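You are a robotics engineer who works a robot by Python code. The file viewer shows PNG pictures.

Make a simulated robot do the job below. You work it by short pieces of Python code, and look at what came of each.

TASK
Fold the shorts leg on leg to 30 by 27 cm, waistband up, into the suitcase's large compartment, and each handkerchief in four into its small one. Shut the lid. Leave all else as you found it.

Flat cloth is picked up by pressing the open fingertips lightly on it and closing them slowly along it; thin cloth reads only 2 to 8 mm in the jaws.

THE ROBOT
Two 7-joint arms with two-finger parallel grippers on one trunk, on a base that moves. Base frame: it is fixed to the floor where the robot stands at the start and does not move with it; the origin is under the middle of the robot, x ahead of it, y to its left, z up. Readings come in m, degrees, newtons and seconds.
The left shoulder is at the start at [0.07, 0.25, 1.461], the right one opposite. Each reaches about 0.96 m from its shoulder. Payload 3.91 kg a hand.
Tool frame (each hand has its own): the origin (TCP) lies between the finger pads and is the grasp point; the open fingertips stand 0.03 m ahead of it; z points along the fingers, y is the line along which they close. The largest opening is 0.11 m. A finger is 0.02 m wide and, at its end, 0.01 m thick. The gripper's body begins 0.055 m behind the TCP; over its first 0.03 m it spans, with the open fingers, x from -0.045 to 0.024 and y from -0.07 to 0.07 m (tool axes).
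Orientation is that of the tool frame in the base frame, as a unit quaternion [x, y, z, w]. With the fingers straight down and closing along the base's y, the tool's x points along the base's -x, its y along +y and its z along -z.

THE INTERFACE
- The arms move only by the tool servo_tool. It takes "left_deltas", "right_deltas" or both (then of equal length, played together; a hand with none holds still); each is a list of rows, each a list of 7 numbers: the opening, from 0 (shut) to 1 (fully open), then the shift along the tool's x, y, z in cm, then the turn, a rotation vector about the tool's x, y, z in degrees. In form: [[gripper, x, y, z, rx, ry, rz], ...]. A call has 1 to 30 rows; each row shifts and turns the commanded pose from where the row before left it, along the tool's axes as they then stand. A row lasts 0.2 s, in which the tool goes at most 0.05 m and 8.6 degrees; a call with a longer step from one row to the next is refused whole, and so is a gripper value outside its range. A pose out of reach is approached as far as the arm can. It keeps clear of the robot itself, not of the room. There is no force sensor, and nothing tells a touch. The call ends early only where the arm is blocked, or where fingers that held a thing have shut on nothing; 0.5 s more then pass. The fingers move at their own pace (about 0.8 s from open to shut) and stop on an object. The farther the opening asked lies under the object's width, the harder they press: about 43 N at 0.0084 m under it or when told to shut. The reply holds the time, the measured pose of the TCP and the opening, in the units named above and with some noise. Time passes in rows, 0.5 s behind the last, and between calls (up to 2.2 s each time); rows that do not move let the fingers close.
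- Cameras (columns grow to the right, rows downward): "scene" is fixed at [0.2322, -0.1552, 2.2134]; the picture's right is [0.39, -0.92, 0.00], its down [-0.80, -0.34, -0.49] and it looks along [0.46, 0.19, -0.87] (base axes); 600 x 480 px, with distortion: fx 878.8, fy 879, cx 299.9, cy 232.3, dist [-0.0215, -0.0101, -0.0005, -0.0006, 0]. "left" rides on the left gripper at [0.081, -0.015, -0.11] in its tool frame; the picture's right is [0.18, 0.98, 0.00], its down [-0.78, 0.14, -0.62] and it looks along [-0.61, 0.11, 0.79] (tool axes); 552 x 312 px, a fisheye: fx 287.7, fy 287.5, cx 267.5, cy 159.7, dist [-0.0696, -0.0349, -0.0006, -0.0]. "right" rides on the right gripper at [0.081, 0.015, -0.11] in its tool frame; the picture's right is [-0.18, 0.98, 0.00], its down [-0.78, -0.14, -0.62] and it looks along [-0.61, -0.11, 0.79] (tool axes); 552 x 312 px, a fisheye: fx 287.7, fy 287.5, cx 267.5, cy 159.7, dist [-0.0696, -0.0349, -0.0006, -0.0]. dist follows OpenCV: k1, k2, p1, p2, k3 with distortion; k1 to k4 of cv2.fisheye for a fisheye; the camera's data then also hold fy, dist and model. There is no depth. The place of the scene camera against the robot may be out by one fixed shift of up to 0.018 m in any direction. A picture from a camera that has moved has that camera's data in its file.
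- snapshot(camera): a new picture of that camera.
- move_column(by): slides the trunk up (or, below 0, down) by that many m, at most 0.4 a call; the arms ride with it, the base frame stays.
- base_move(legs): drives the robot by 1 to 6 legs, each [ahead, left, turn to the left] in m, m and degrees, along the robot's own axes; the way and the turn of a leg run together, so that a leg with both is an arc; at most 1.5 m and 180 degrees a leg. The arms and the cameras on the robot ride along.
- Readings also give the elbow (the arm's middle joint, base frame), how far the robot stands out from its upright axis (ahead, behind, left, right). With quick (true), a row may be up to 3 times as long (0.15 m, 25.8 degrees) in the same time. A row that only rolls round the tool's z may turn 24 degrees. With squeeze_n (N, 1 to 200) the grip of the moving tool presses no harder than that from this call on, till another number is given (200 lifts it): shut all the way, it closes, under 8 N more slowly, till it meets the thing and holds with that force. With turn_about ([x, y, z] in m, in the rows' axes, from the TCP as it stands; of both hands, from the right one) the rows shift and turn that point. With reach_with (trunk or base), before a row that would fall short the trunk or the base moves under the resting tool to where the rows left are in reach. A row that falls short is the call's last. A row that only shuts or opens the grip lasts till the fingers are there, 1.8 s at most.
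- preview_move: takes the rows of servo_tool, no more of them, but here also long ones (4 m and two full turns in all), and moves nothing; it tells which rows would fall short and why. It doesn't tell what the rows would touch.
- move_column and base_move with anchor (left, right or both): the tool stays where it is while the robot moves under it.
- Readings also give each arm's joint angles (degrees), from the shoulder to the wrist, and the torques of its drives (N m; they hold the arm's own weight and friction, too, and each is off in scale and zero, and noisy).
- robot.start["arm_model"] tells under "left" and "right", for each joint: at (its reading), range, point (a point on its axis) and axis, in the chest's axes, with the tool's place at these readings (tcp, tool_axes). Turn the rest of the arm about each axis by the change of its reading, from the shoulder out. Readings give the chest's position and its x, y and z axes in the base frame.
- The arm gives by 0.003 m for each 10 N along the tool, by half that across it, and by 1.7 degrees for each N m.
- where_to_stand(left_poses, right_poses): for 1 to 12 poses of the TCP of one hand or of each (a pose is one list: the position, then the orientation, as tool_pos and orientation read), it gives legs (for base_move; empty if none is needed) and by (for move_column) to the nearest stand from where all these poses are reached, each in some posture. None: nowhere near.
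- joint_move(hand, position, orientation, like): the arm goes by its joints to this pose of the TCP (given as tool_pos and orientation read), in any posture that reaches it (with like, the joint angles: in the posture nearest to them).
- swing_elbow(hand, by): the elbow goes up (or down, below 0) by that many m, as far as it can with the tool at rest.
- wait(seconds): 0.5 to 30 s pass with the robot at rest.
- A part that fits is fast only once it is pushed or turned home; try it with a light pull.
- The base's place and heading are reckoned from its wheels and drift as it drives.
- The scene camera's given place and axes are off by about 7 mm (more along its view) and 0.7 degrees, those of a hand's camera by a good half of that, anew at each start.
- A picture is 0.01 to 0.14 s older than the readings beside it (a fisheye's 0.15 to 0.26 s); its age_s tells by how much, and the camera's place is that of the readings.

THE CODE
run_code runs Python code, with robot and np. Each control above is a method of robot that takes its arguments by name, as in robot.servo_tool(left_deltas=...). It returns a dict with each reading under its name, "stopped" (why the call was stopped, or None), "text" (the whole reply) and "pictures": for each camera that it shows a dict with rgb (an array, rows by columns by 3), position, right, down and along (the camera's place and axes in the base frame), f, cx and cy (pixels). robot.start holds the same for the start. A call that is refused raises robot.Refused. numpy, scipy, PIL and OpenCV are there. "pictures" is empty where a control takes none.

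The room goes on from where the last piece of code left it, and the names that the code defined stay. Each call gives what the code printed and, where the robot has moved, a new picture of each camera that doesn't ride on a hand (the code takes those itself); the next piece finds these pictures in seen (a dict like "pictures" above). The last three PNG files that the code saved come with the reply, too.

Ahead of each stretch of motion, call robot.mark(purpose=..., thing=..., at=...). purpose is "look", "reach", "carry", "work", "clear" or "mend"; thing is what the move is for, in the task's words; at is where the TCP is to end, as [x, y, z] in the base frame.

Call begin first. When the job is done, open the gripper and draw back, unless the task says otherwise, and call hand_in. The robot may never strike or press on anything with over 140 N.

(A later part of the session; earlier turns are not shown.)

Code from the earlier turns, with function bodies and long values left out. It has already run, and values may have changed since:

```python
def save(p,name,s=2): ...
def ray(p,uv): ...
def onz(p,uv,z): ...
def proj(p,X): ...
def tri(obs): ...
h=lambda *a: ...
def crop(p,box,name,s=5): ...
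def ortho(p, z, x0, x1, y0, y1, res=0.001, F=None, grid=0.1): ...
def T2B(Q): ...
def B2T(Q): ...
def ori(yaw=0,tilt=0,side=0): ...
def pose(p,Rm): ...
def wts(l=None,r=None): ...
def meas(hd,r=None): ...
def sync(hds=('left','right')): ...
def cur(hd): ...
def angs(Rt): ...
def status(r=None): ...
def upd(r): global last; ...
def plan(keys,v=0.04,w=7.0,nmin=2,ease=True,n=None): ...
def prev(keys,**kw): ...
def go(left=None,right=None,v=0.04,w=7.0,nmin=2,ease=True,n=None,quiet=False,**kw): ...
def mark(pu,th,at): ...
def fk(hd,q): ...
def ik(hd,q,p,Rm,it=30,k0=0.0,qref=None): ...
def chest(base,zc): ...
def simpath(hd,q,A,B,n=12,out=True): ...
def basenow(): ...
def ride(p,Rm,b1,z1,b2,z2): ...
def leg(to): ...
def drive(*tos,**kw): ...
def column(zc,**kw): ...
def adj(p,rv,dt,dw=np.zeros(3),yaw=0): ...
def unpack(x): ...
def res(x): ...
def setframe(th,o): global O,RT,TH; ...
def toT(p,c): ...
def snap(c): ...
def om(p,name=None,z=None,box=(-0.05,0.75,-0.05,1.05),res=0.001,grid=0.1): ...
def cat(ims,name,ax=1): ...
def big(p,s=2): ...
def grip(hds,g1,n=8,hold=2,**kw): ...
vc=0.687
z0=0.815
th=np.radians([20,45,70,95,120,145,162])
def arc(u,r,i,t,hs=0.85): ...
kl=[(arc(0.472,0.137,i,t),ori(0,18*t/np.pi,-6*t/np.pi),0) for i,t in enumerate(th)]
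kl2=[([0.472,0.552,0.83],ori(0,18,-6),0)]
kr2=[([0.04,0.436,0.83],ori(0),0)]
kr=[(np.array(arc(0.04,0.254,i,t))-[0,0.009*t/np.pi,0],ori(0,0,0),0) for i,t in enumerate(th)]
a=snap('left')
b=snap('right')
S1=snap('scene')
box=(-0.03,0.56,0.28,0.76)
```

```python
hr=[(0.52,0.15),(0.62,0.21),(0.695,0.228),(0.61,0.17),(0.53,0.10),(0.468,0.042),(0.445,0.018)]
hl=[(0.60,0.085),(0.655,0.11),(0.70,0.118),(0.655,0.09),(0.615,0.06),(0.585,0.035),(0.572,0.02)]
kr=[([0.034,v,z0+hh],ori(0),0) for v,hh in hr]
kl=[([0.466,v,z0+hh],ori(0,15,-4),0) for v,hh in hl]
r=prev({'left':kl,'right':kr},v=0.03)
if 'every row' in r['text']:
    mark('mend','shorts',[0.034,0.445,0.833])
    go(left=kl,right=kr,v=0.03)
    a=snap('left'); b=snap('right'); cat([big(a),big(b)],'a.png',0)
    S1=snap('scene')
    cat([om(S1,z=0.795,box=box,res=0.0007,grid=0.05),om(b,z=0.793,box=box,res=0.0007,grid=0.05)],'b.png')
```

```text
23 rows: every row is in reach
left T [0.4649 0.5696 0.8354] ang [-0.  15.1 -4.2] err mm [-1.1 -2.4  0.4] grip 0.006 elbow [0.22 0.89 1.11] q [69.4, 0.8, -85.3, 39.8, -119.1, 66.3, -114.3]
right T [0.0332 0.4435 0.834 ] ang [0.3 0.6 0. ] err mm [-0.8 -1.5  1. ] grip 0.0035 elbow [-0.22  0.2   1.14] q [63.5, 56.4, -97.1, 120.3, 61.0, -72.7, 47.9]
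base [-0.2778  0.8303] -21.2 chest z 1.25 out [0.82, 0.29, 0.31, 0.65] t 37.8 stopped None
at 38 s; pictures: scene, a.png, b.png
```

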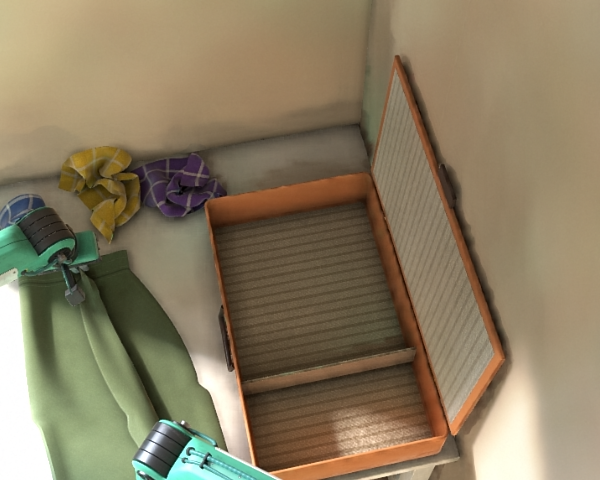

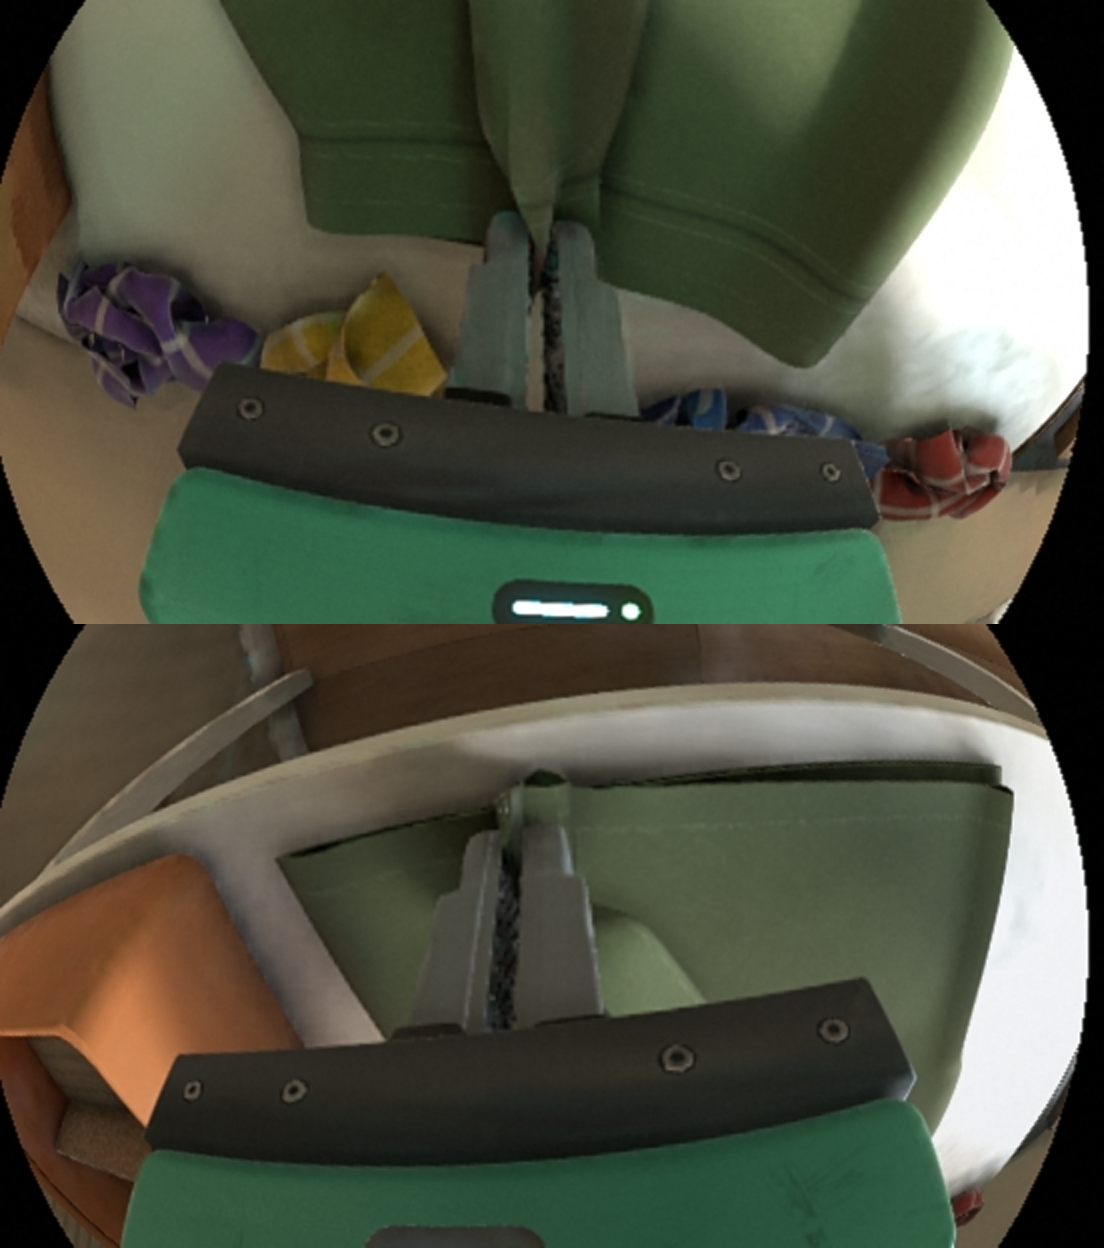

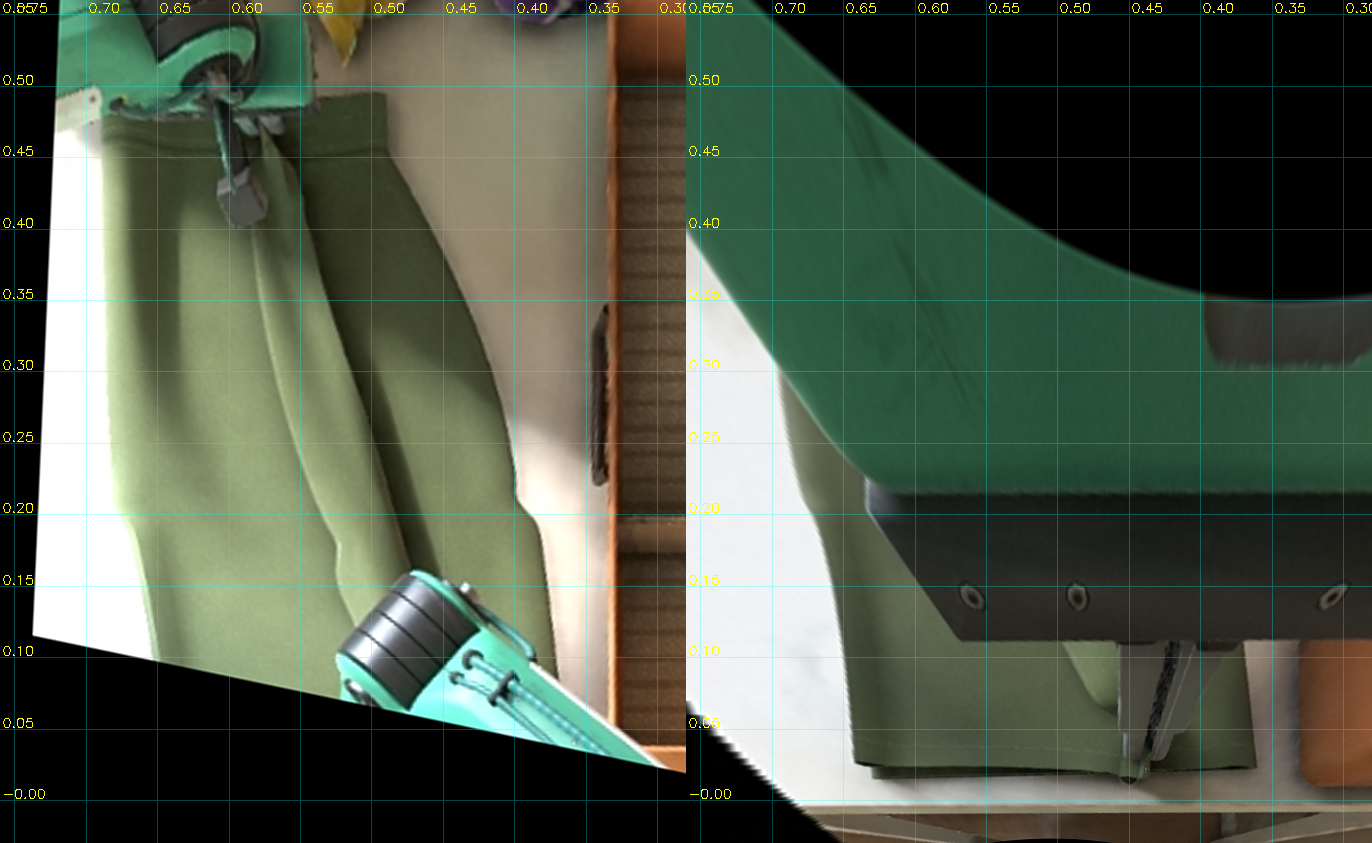

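```python
mark('work','shorts',[0.034,0.432,0.828])
go(left=[([0.468,0.56,0.829],ori(0,15,-4),0)],right=[([0.035,0.432,0.828],ori(0,0,-4),0)],v=0.01,quiet=True)
mark('clear','shorts',[0.034,0.432,0.828])
grip(['left','right'],0.33,n=1,hold=0); status()
def look3(box=box,z=0.795):
    global a,b,S1
    a=snap('left'); b=snap('right'); S1=snap('scene'); cat([big(a),big(b)],'a.png',0)
    om(S1,'b.png',z=z,box=box,res=0.0007,grid=0.05)
look3()
```

```text
left T [0.4686 0.5615 0.8297] ang [ 0.1 14.9 -4. ] err mm [0.6 1.5 0.7] grip 0.036 elbow [0.21 0.87 1.11] q [69.3, -2.2, -85.1, 34.2, -118.4, 65.1, -116.8]
right T [0.0343 0.432  0.8293] ang [-0.  -0.1 -4.1] err mm [-0.7  0.   1.3] grip 0.0365 elbow [-0.21  0.2   1.14] q [63.8, 55.4, -97.9, 119.4, 58.5, -75.8, 49.2]
base [-0.2778  0.8303] -21.2 chest z 1.25 out [0.82, 0.29, 0.31, 0.64] t 40.3 stopped None
at 40 s; pictures: scene, a.png, b.png
```

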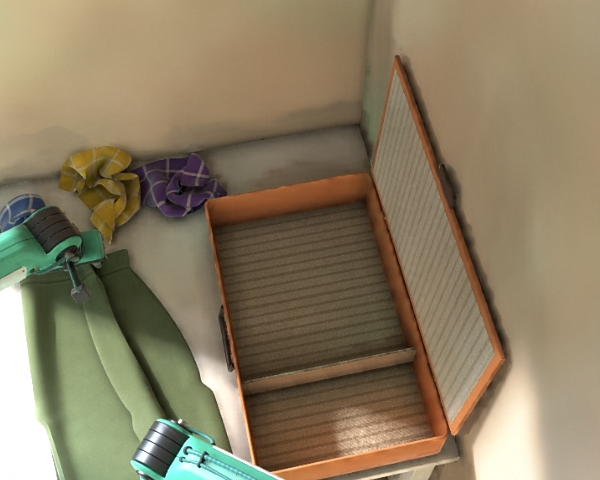

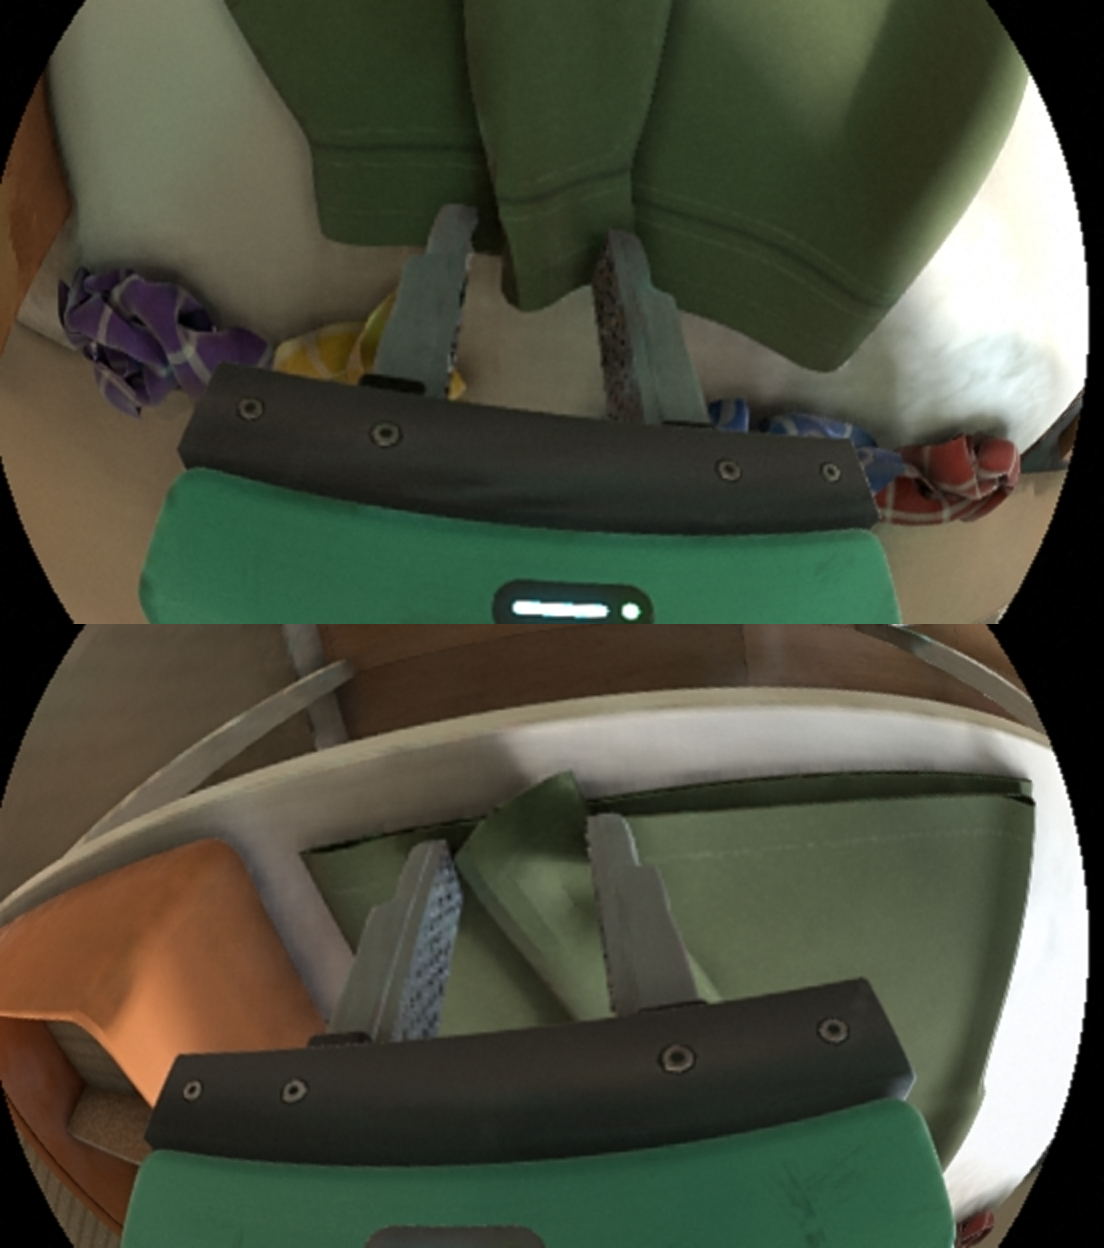

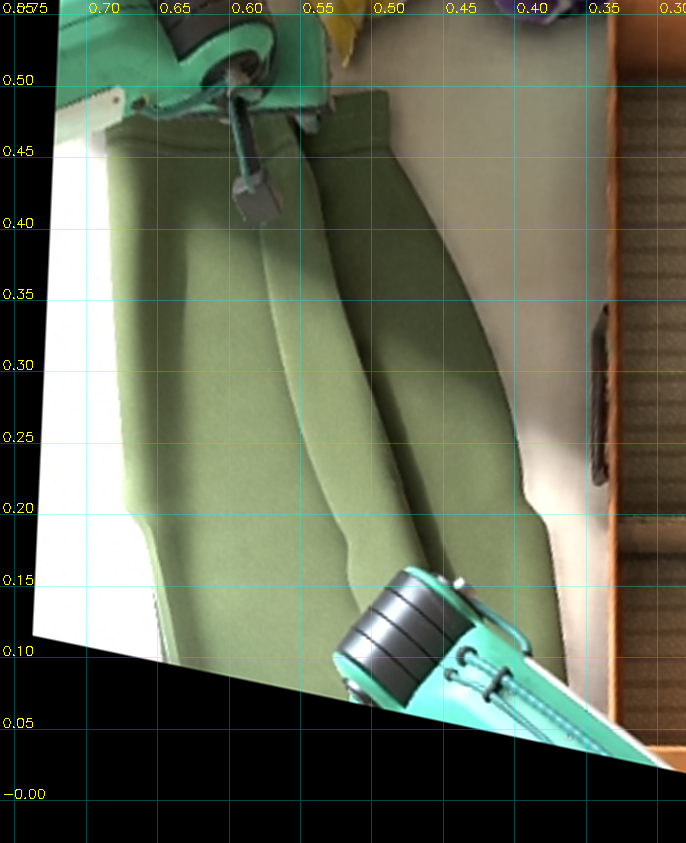

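```python
kl=[([0.466,0.535,0.826],ori(0,19,-8),0.33),([0.466,0.502,0.826],ori(0,24,-12),0.33)]
kr=[([0.036,0.41,0.828],ori(0,0,-9),0.3),([0.036,0.385,0.828],ori(0,0,-14),0.27)]
r=prev({'left':kl,'right':kr},v=0.015)
if 'every row' in r['text']:
    mark('work','shorts',[0.036,0.385,0.828])
    go(left=kl,right=kr,v=0.015); look3()
```

```text
6 rows: every row is in reach
left T [0.4666 0.5024 0.827 ] ang [ -0.   24.  -11.5] err mm [0.6 0.4 1. ] grip 0.036 elbow [0.19 0.84 1.11] q [68.4, -8.1, -87.4, 28.9, -124.5, 53.3, -109.2]
right T [0.0351 0.3846 0.8292] ang [ -0.    0.  -13.8] err mm [-0.9 -0.4  1.2] grip 0.0295 elbow [-0.22  0.2   1.15] q [64.8, 56.6, -99.3, 117.9, 52.4, -81.0, 48.7]
base [-0.2778  0.8303] -21.2 chest z 1.2501 out [0.84, 0.29, 0.32, 0.65] t 42.0 stopped None
at 42 s; pictures: scene, a.png, b.png
```

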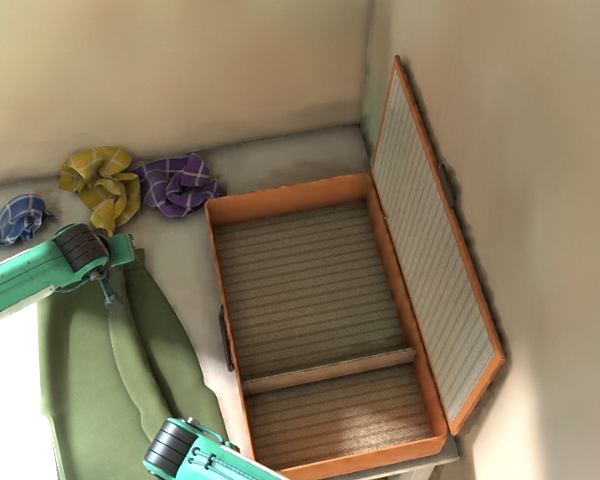

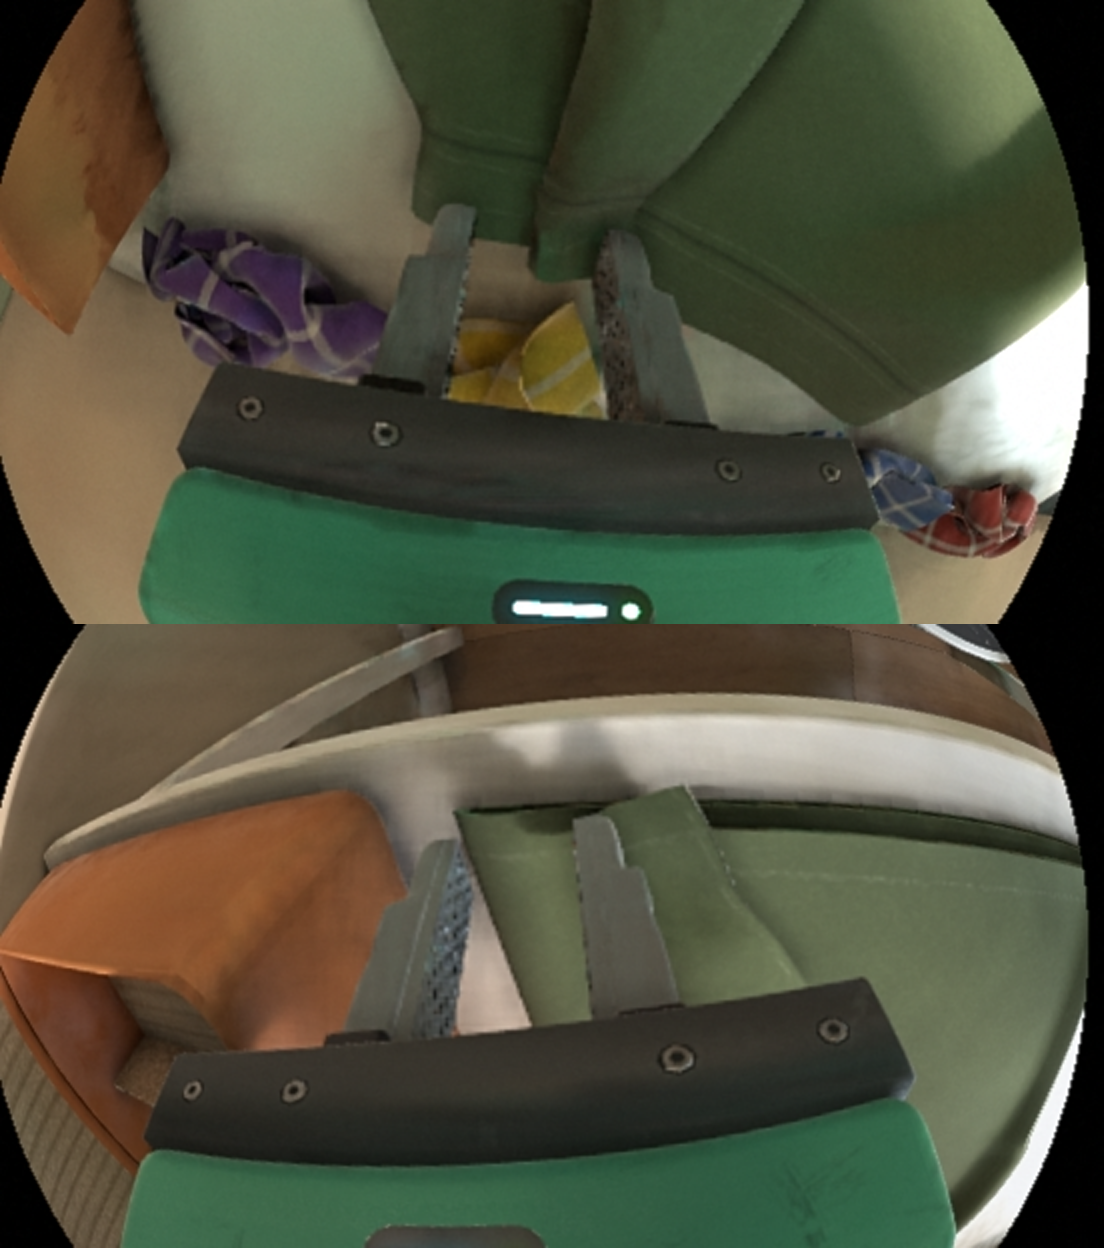

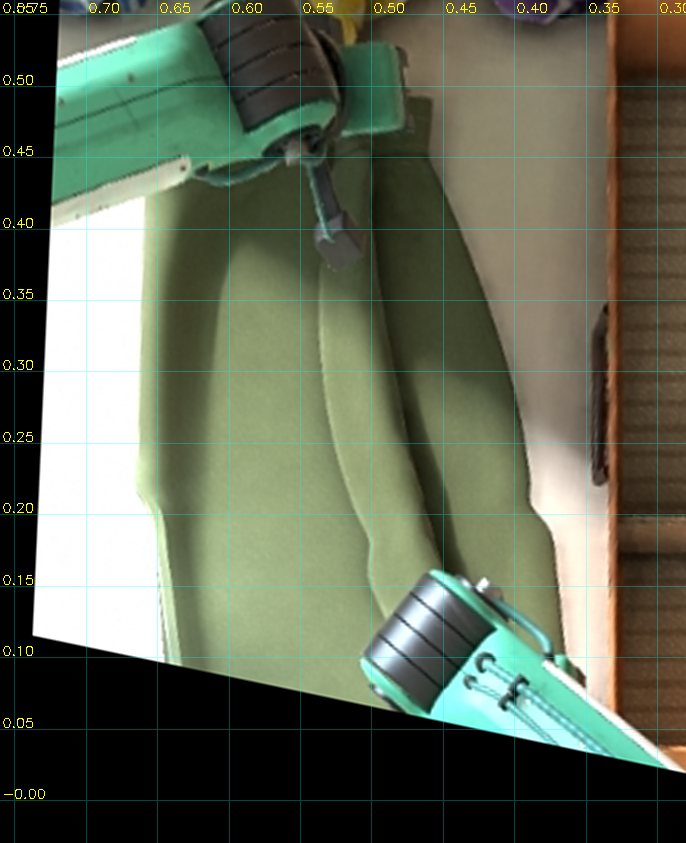

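```python
kl=[([0.46,0.515,0.865],ori(0,24,-12),0.33),([0.33,0.60,0.93],ori(0,5,-5),0.3)]
kr=[([0.036,0.395,0.87],ori(0,0,-10),0.27),([0.02,0.45,0.94],ori(0,0,0),0.27)]
r=prev({'left':kl,'right':kr},v=0.03)
if 'every row' in r['text']:
    mark('clear','shorts',[0.33,0.60,0.93])
    go(left=kl,right=kr,v=0.03); look3()
    cat([om(b,z=0.795,box=box,res=0.0007,grid=0.05),om(a,z=0.795,box=box,res=0.0007,grid=0.05)],'c.png')
```

```text
9 rows: every row is in reach
left T [0.3305 0.5999 0.9298] ang [ 0.   5.1 -4.7] err mm [ 0.5 -0.1 -0.2] grip 0.033 elbow [0.26 0.98 1.14] q [72.6, 15.2, -83.4, 79.7, -111.7, 83.5, -94.7]
right T [0.0186 0.4503 0.9411] ang [ 0.2  0.1 -0. ] err mm [-1.4  0.3  1.1] grip 0.0295 elbow [-0.24  0.18  1.18] q [71.8, 60.7, -90.8, 130.7, 72.0, -83.2, 50.0]
base [-0.2778  0.8303] -21.2 chest z 1.249 out [0.69, 0.29, 0.41, 0.66] t 44.9 stopped None
at 45 s; pictures: scene, a.png, b.png, c.png
```

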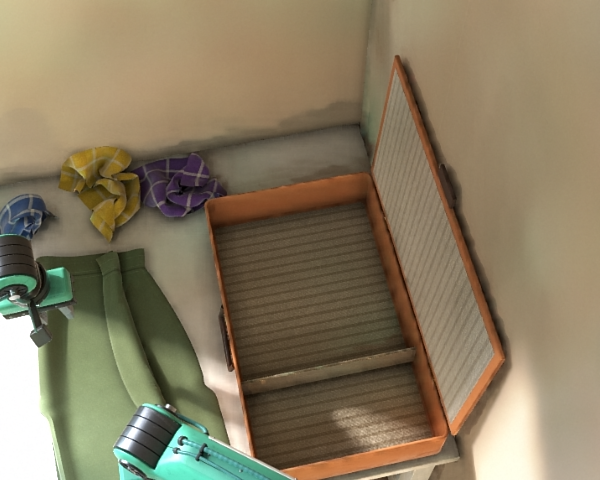

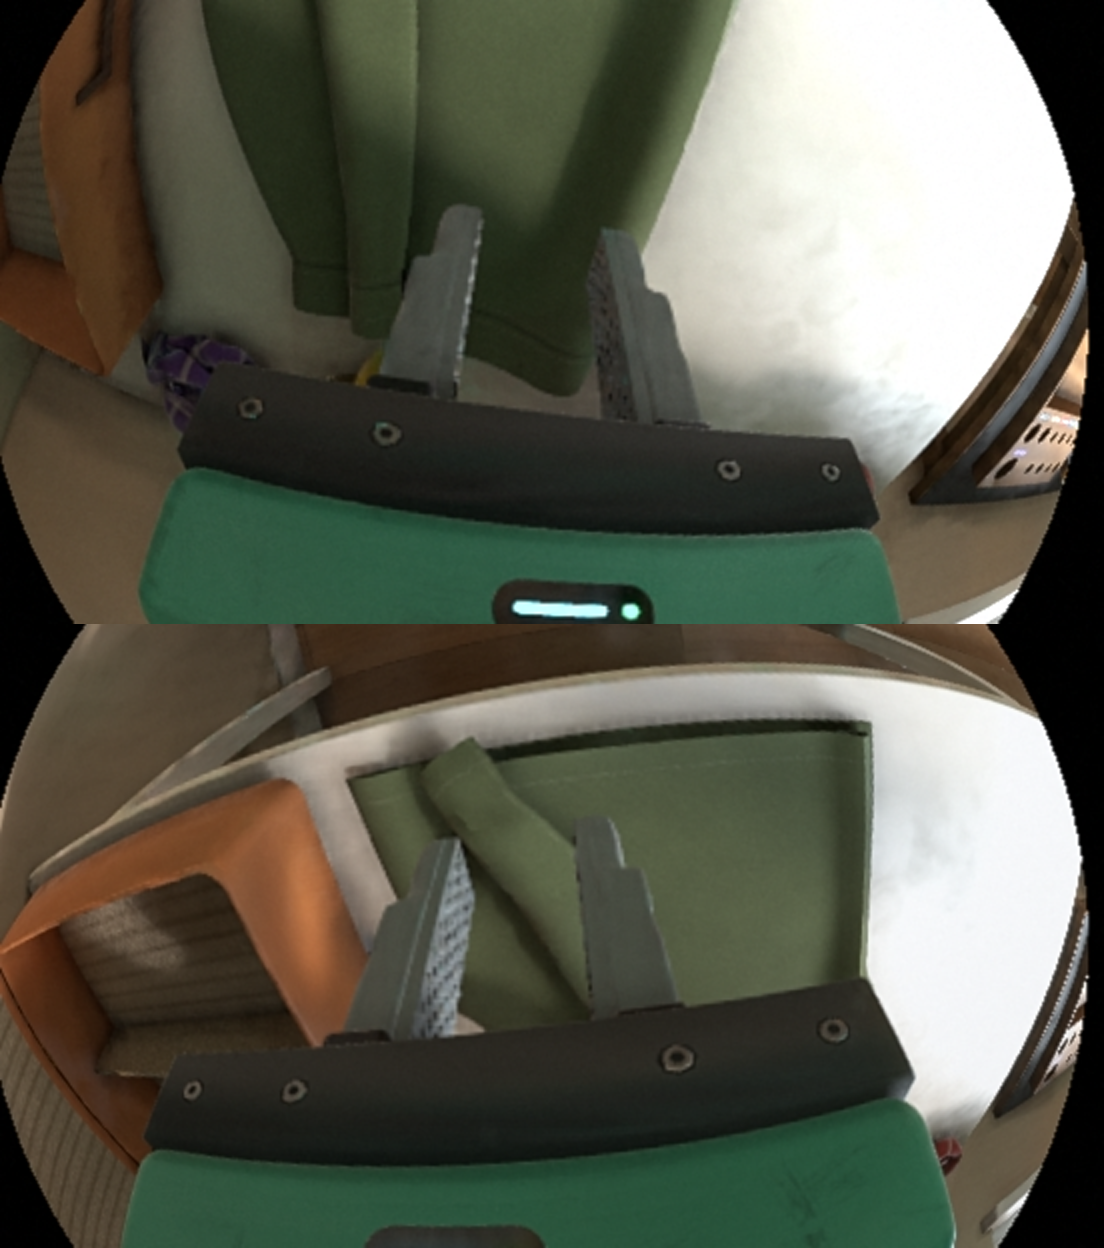

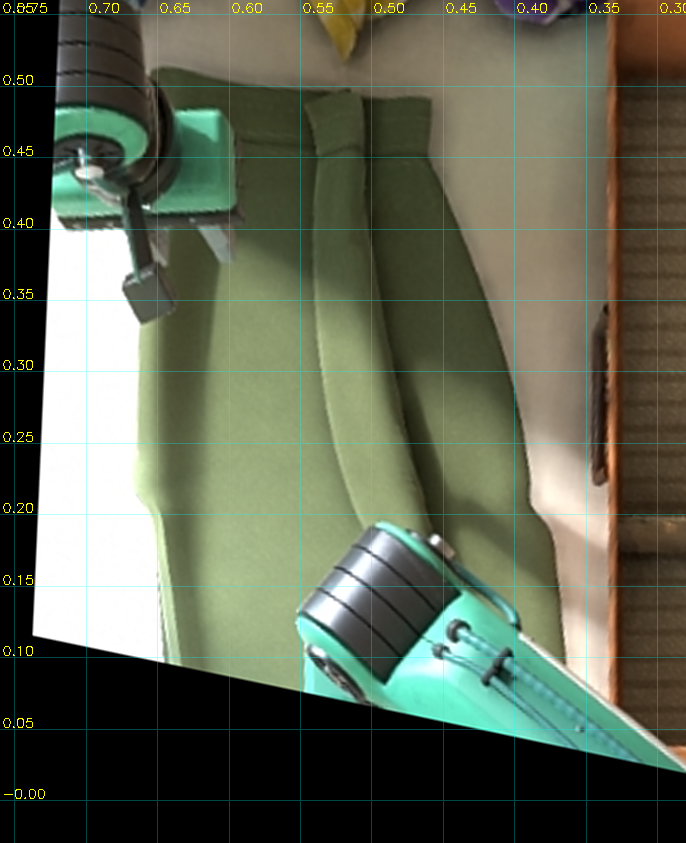

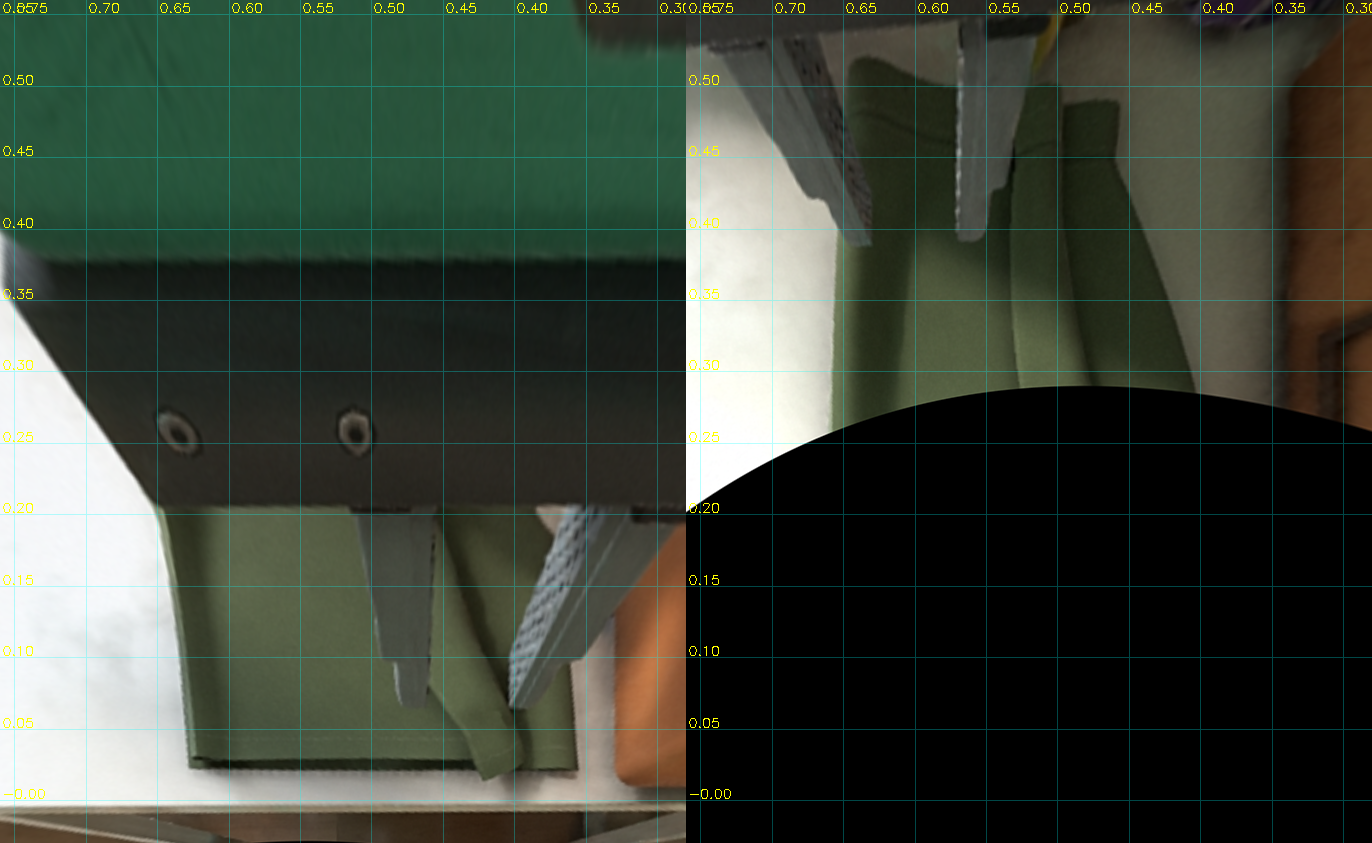

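```python
kl=[([0.38,0.525,0.875],ori(0,8,0),0.3)]
kr=[([0.115,0.47,0.875],ori(20,0,0),0.3)]
r=prev({'left':kl+[([0.38,0.525,0.826],),([0.38,0.43,0.835],ori(0,20,-8))],'right':kr+[([0.115,0.47,0.826],),([0.13,0.385,0.835],ori(5,0,-12))]},v=0.03)
a0,b0,S1p=a,b,S1
if 'every row' in r['text']:
    mark('mend','shorts',[0.38,0.525,0.83])
    go(left=kl,right=kr,v=0.03); look3()
    bx=(0.0,0.5,0.36,0.62)
    cat([om(b,z=0.808,box=bx,res=0.0005,grid=0.02),om(a,z=0.808,box=bx,res=0.0005,grid=0.02),om(S1p,z=0.808,box=bx,res=0.0005,grid=0.02)],'b.png')
```

```text
11 rows: every row is in reach
left T [0.3798 0.5259 0.8754] ang [-0.2  8.   0.1] err mm [-0.2  0.9  0.4] grip 0.033 elbow [0.22 0.87 1.13] q [72.4, -2.1, -86.8, 48.3, -113.7, 78.6, -106.5]
right T [0.1139 0.4705 0.8766] ang [19.8  0.2  0. ] err mm [-1.1  0.5  1.6] grip 0.0325 elbow [-0.15  0.22  1.15] q [70.6, 46.3, -94.6, 112.7, 69.7, -78.2, 28.2]
base [-0.2778  0.8303] -21.2 chest z 1.2485 out [0.76, 0.29, 0.31, 0.6] t 46.6 stopped None
at 47 s; pictures: scene, a.png, b.png
```

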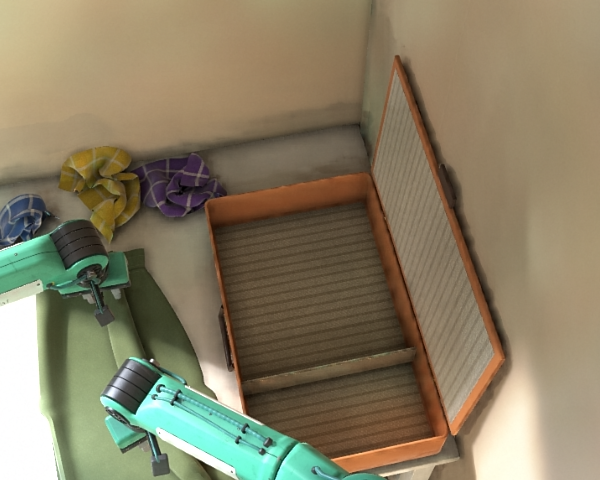

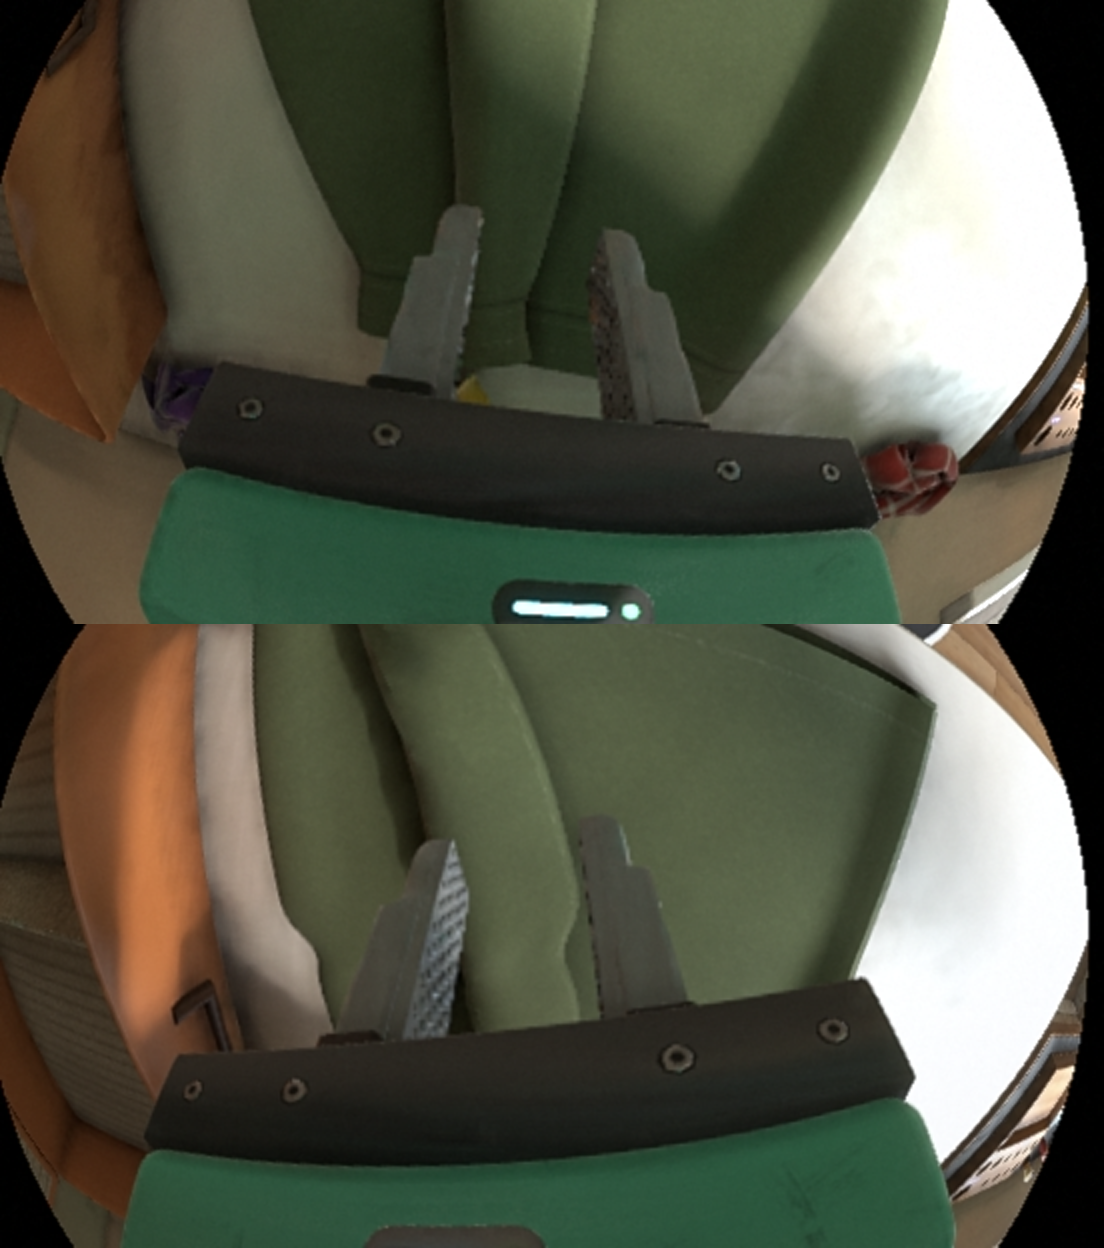

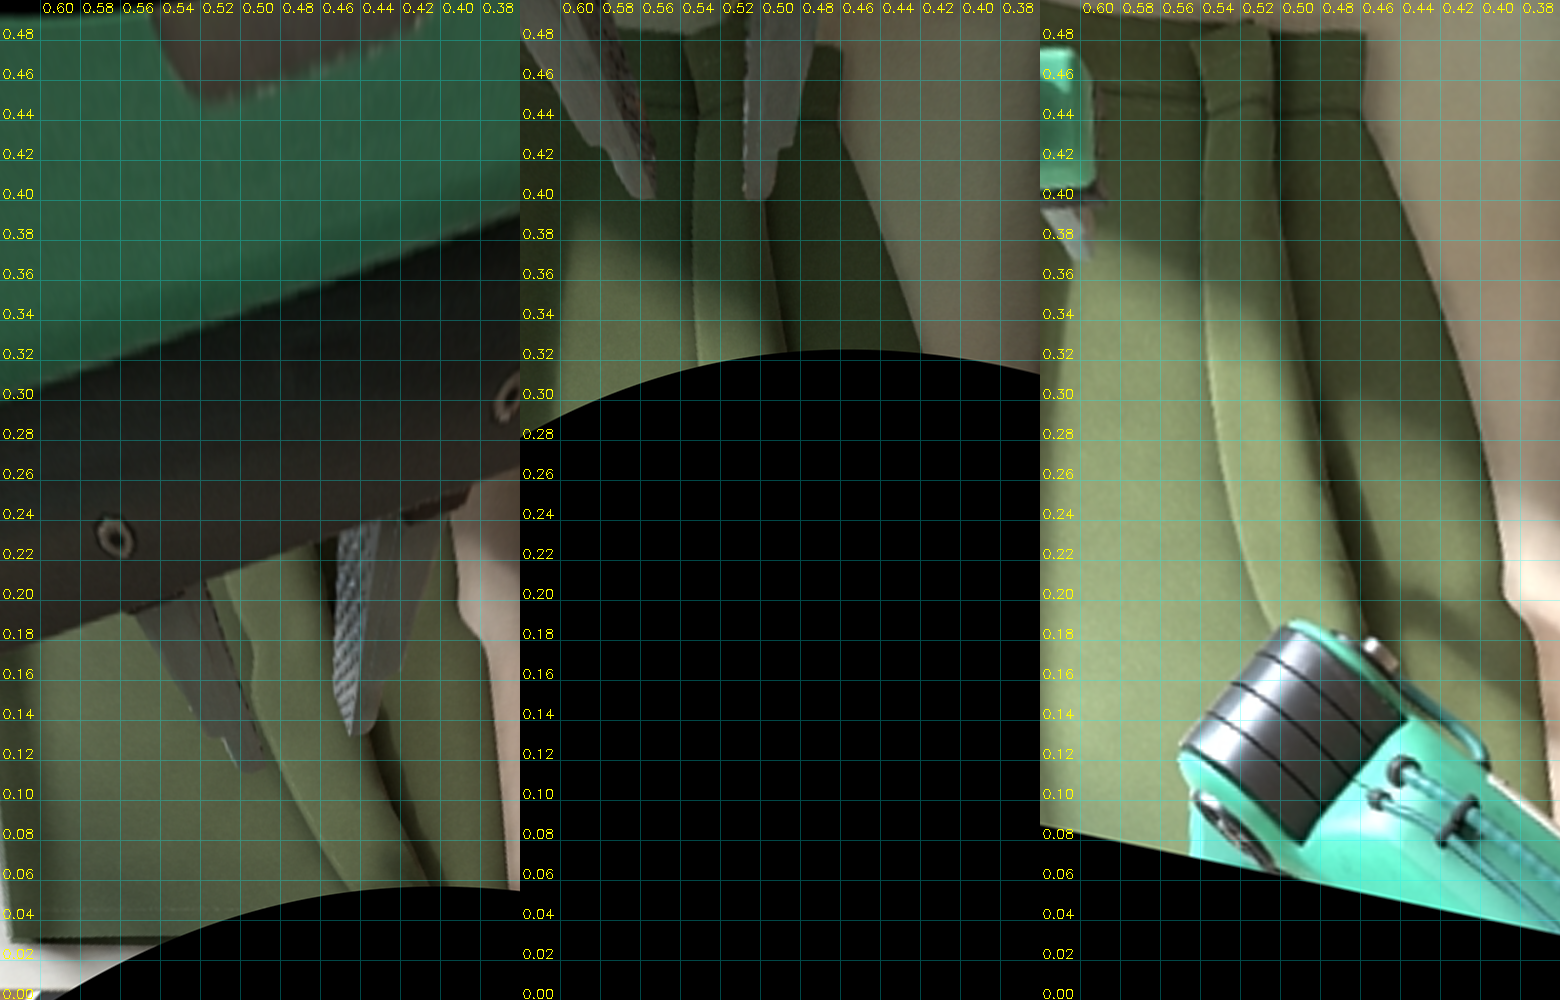

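```python
kl=[([0.378,0.538,0.85],ori(0,8,-20),0.27),([0.378,0.537,0.829],ori(0,8,-20),0.27)]
kr=[([0.108,0.482,0.85],ori(25,0,-20),0.27),([0.108,0.481,0.828],ori(25,0,-20),0.27)]
go(left=kl,right=kr,v=0.015,w=5)
a1=snap('left');b1=snap('right')
grip(['left','right'],0.0,n=2,hold=0); status()
a=snap('left');b=snap('right')
cat([np.vstack([big(a1)[:450,250:850],big(b1)[:450,250:850]]),np.vstack([big(a)[:450,250:850],big(b)[:450,250:850]])],'a.png')
```

```text
left T [0.3784 0.5379 0.8291] ang [ -0.2   8.  -19.8] err mm [0.4 0.9 0.1] grip 0.03 elbow [0.23 0.95 1.08] q [63.7, 8.5, -81.7, 60.6, -117.4, 59.5, -104.7]
right T [0.1071 0.4814 0.8287] ang [ 24.7   0.2 -20.1] err mm [-0.9  0.4  0.7] grip 0.0295 elbow [-0.11  0.24  1.13] q [68.5, 39.1, -104.4, 114.8, 45.5, -85.2, 39.5]
base [-0.2778  0.8303] -21.2 chest z 1.2496 out [0.75, 0.29, 0.37, 0.56] t 48.5 stopped None
left T [0.3783 0.538  0.8296] ang [ -0.2   8.  -19.6] err mm [0.3 1.  0.6] grip 0.0018 elbow [0.23 0.95 1.08] q [63.8, 8.5, -81.6, 60.5, -117.2, 59.7, -104.8]
right T [0.1066 0.4814 0.8288] ang [ 24.7   0.1 -19.9] err mm [-1.4  0.4  0.8] grip 0.0015 elbow [-0.11  0.24  1.13] q [68.5, 39.3, -104.3, 114.9, 45.7, -85.1, 39.3]
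base [-0.2778  0.8303] -21.2 chest z 1.2497 out [0.75, 0.29, 0.37, 0.56] t 49.7 stopped None
at 50 s; pictures: scene, a.png
```

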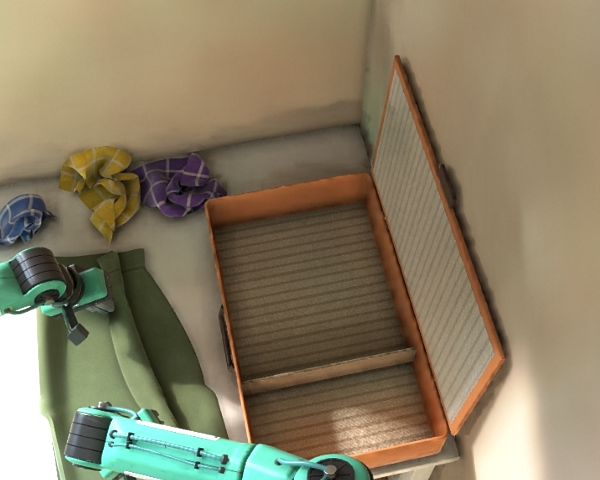

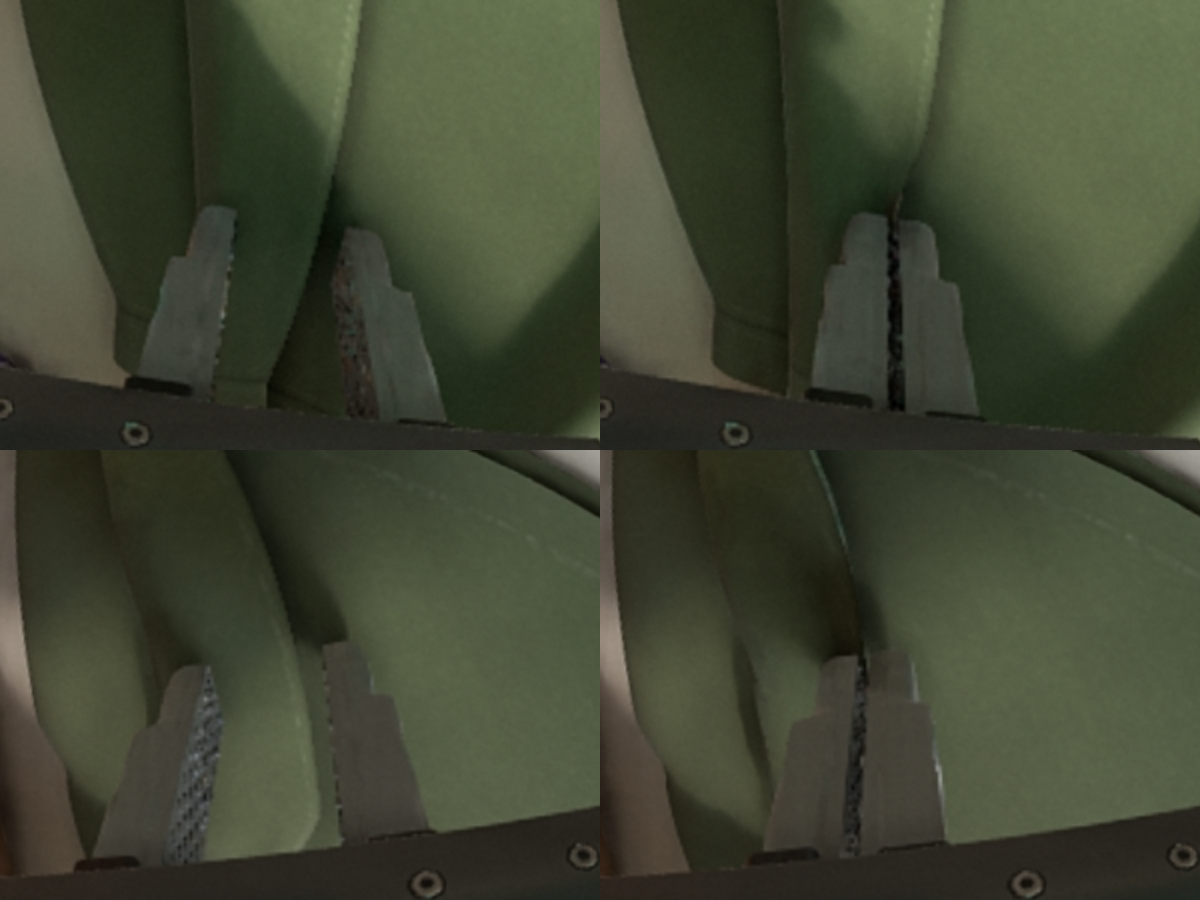

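```python
kl=[([0.379,0.525,0.85],ori(0,9,-18),0),([0.381,0.495,0.86],ori(0,11,-16),0),([0.382,0.468,0.846],ori(0,13,-14),0),([0.383,0.452,0.832],ori(0,14,-12),0)]
kr=[([0.113,0.469,0.85],ori(23,0,-19),0),([0.123,0.44,0.86],ori(18,0,-18),0),([0.133,0.412,0.846],ori(12,0,-16),0),([0.138,0.393,0.832],ori(8,0,-15),0)]
r=prev({'left':kl,'right':kr},v=0.018)
if 'every row' in r['text']:
    mark('mend','shorts',[0.138,0.393,0.832])
    go(left=kl,right=kr,v=0.018); look3()
```

```text
8 rows: every row is in reach
STOPPED time_s: 53.7
left_tool_pos: [0.7486, 0.3577, 0.8386]
left_orientation: [-0.315, 0.935, -0.069, 0.146]
left_grip_width: 0.0018
left_joint angles: [68.0, -8.5, -84.9, 38.6, -119.8, 61.5, -105.8]
left_joint torques: [29.21, -4.92, 5.04, 2.53, -0.03, -0.22, 0.09]
left_elbow: [0.3721, 0.5499, 1.1051]
right_tool_pos: [0.5803, 0.1659, 0.8401]
right_orientation: [-0.386, 0.913, -0.123, 0.052]
right_grip_width: 0.0
right_joint angles: [69.3, 45.1, -98.1, 106.4, 55.6, -82.0, 37.2]
right_joint torques: [18.73, 2.08, 8.43, 4.4, -0.23, -0.25, 0.23]
right_elbow: [0.46, -0.1408, 1.1421]
left joints allow a turn about the tool's z of: [60.0, -290.0]
right joints allow a turn about the tool's z of: [210.0, -220.0]
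trunk travel left (down, up): [-0.685, 0.255]
robot x, y, heading: [-0.0046, 0.2734, 14.5]
stands out: [0.78, 0.29, 0.32, 0.6]
chest position: [0.0009, 0.273, 1.2498]
chest axes: [[0.9676, 0.2523, -0.0046], [-0.2523, 0.9676, 0.0025], [0.005, -0.0012, 1.0]]
stopped in row 7 (right hand): the held thing left the tool; the commanded pose is now the measured one
left T [0.3829 0.4591 0.8386] ang [ -0.   13.6 -12.8] err mm [0. 0. 0.] grip 0.0018 elbow [0.19 0.83 1.11] q [68.0, -8.5, -84.9, 38.6, -119.8, 61.5, -105.8]
right T [0.1343 0.4016 0.8401] ang [ 10.1  -0.  -15.3] err mm [0. 0. 0.] grip 0.0 elbow [-0.14  0.22  1.14] q [69.3, 45.1, -98.1, 106.4, 55.6, -82.0, 37.2]
base [-0.2778  0.8303] -21.2 chest z 1.2498 out [0.78, 0.29, 0.32, 0.6] t 53.7 stopped stopped in row 7 (right hand): the held thing left the tool; the commanded pose is now the measured one
at 54 s; pictures: scene, a.png, b.png
```

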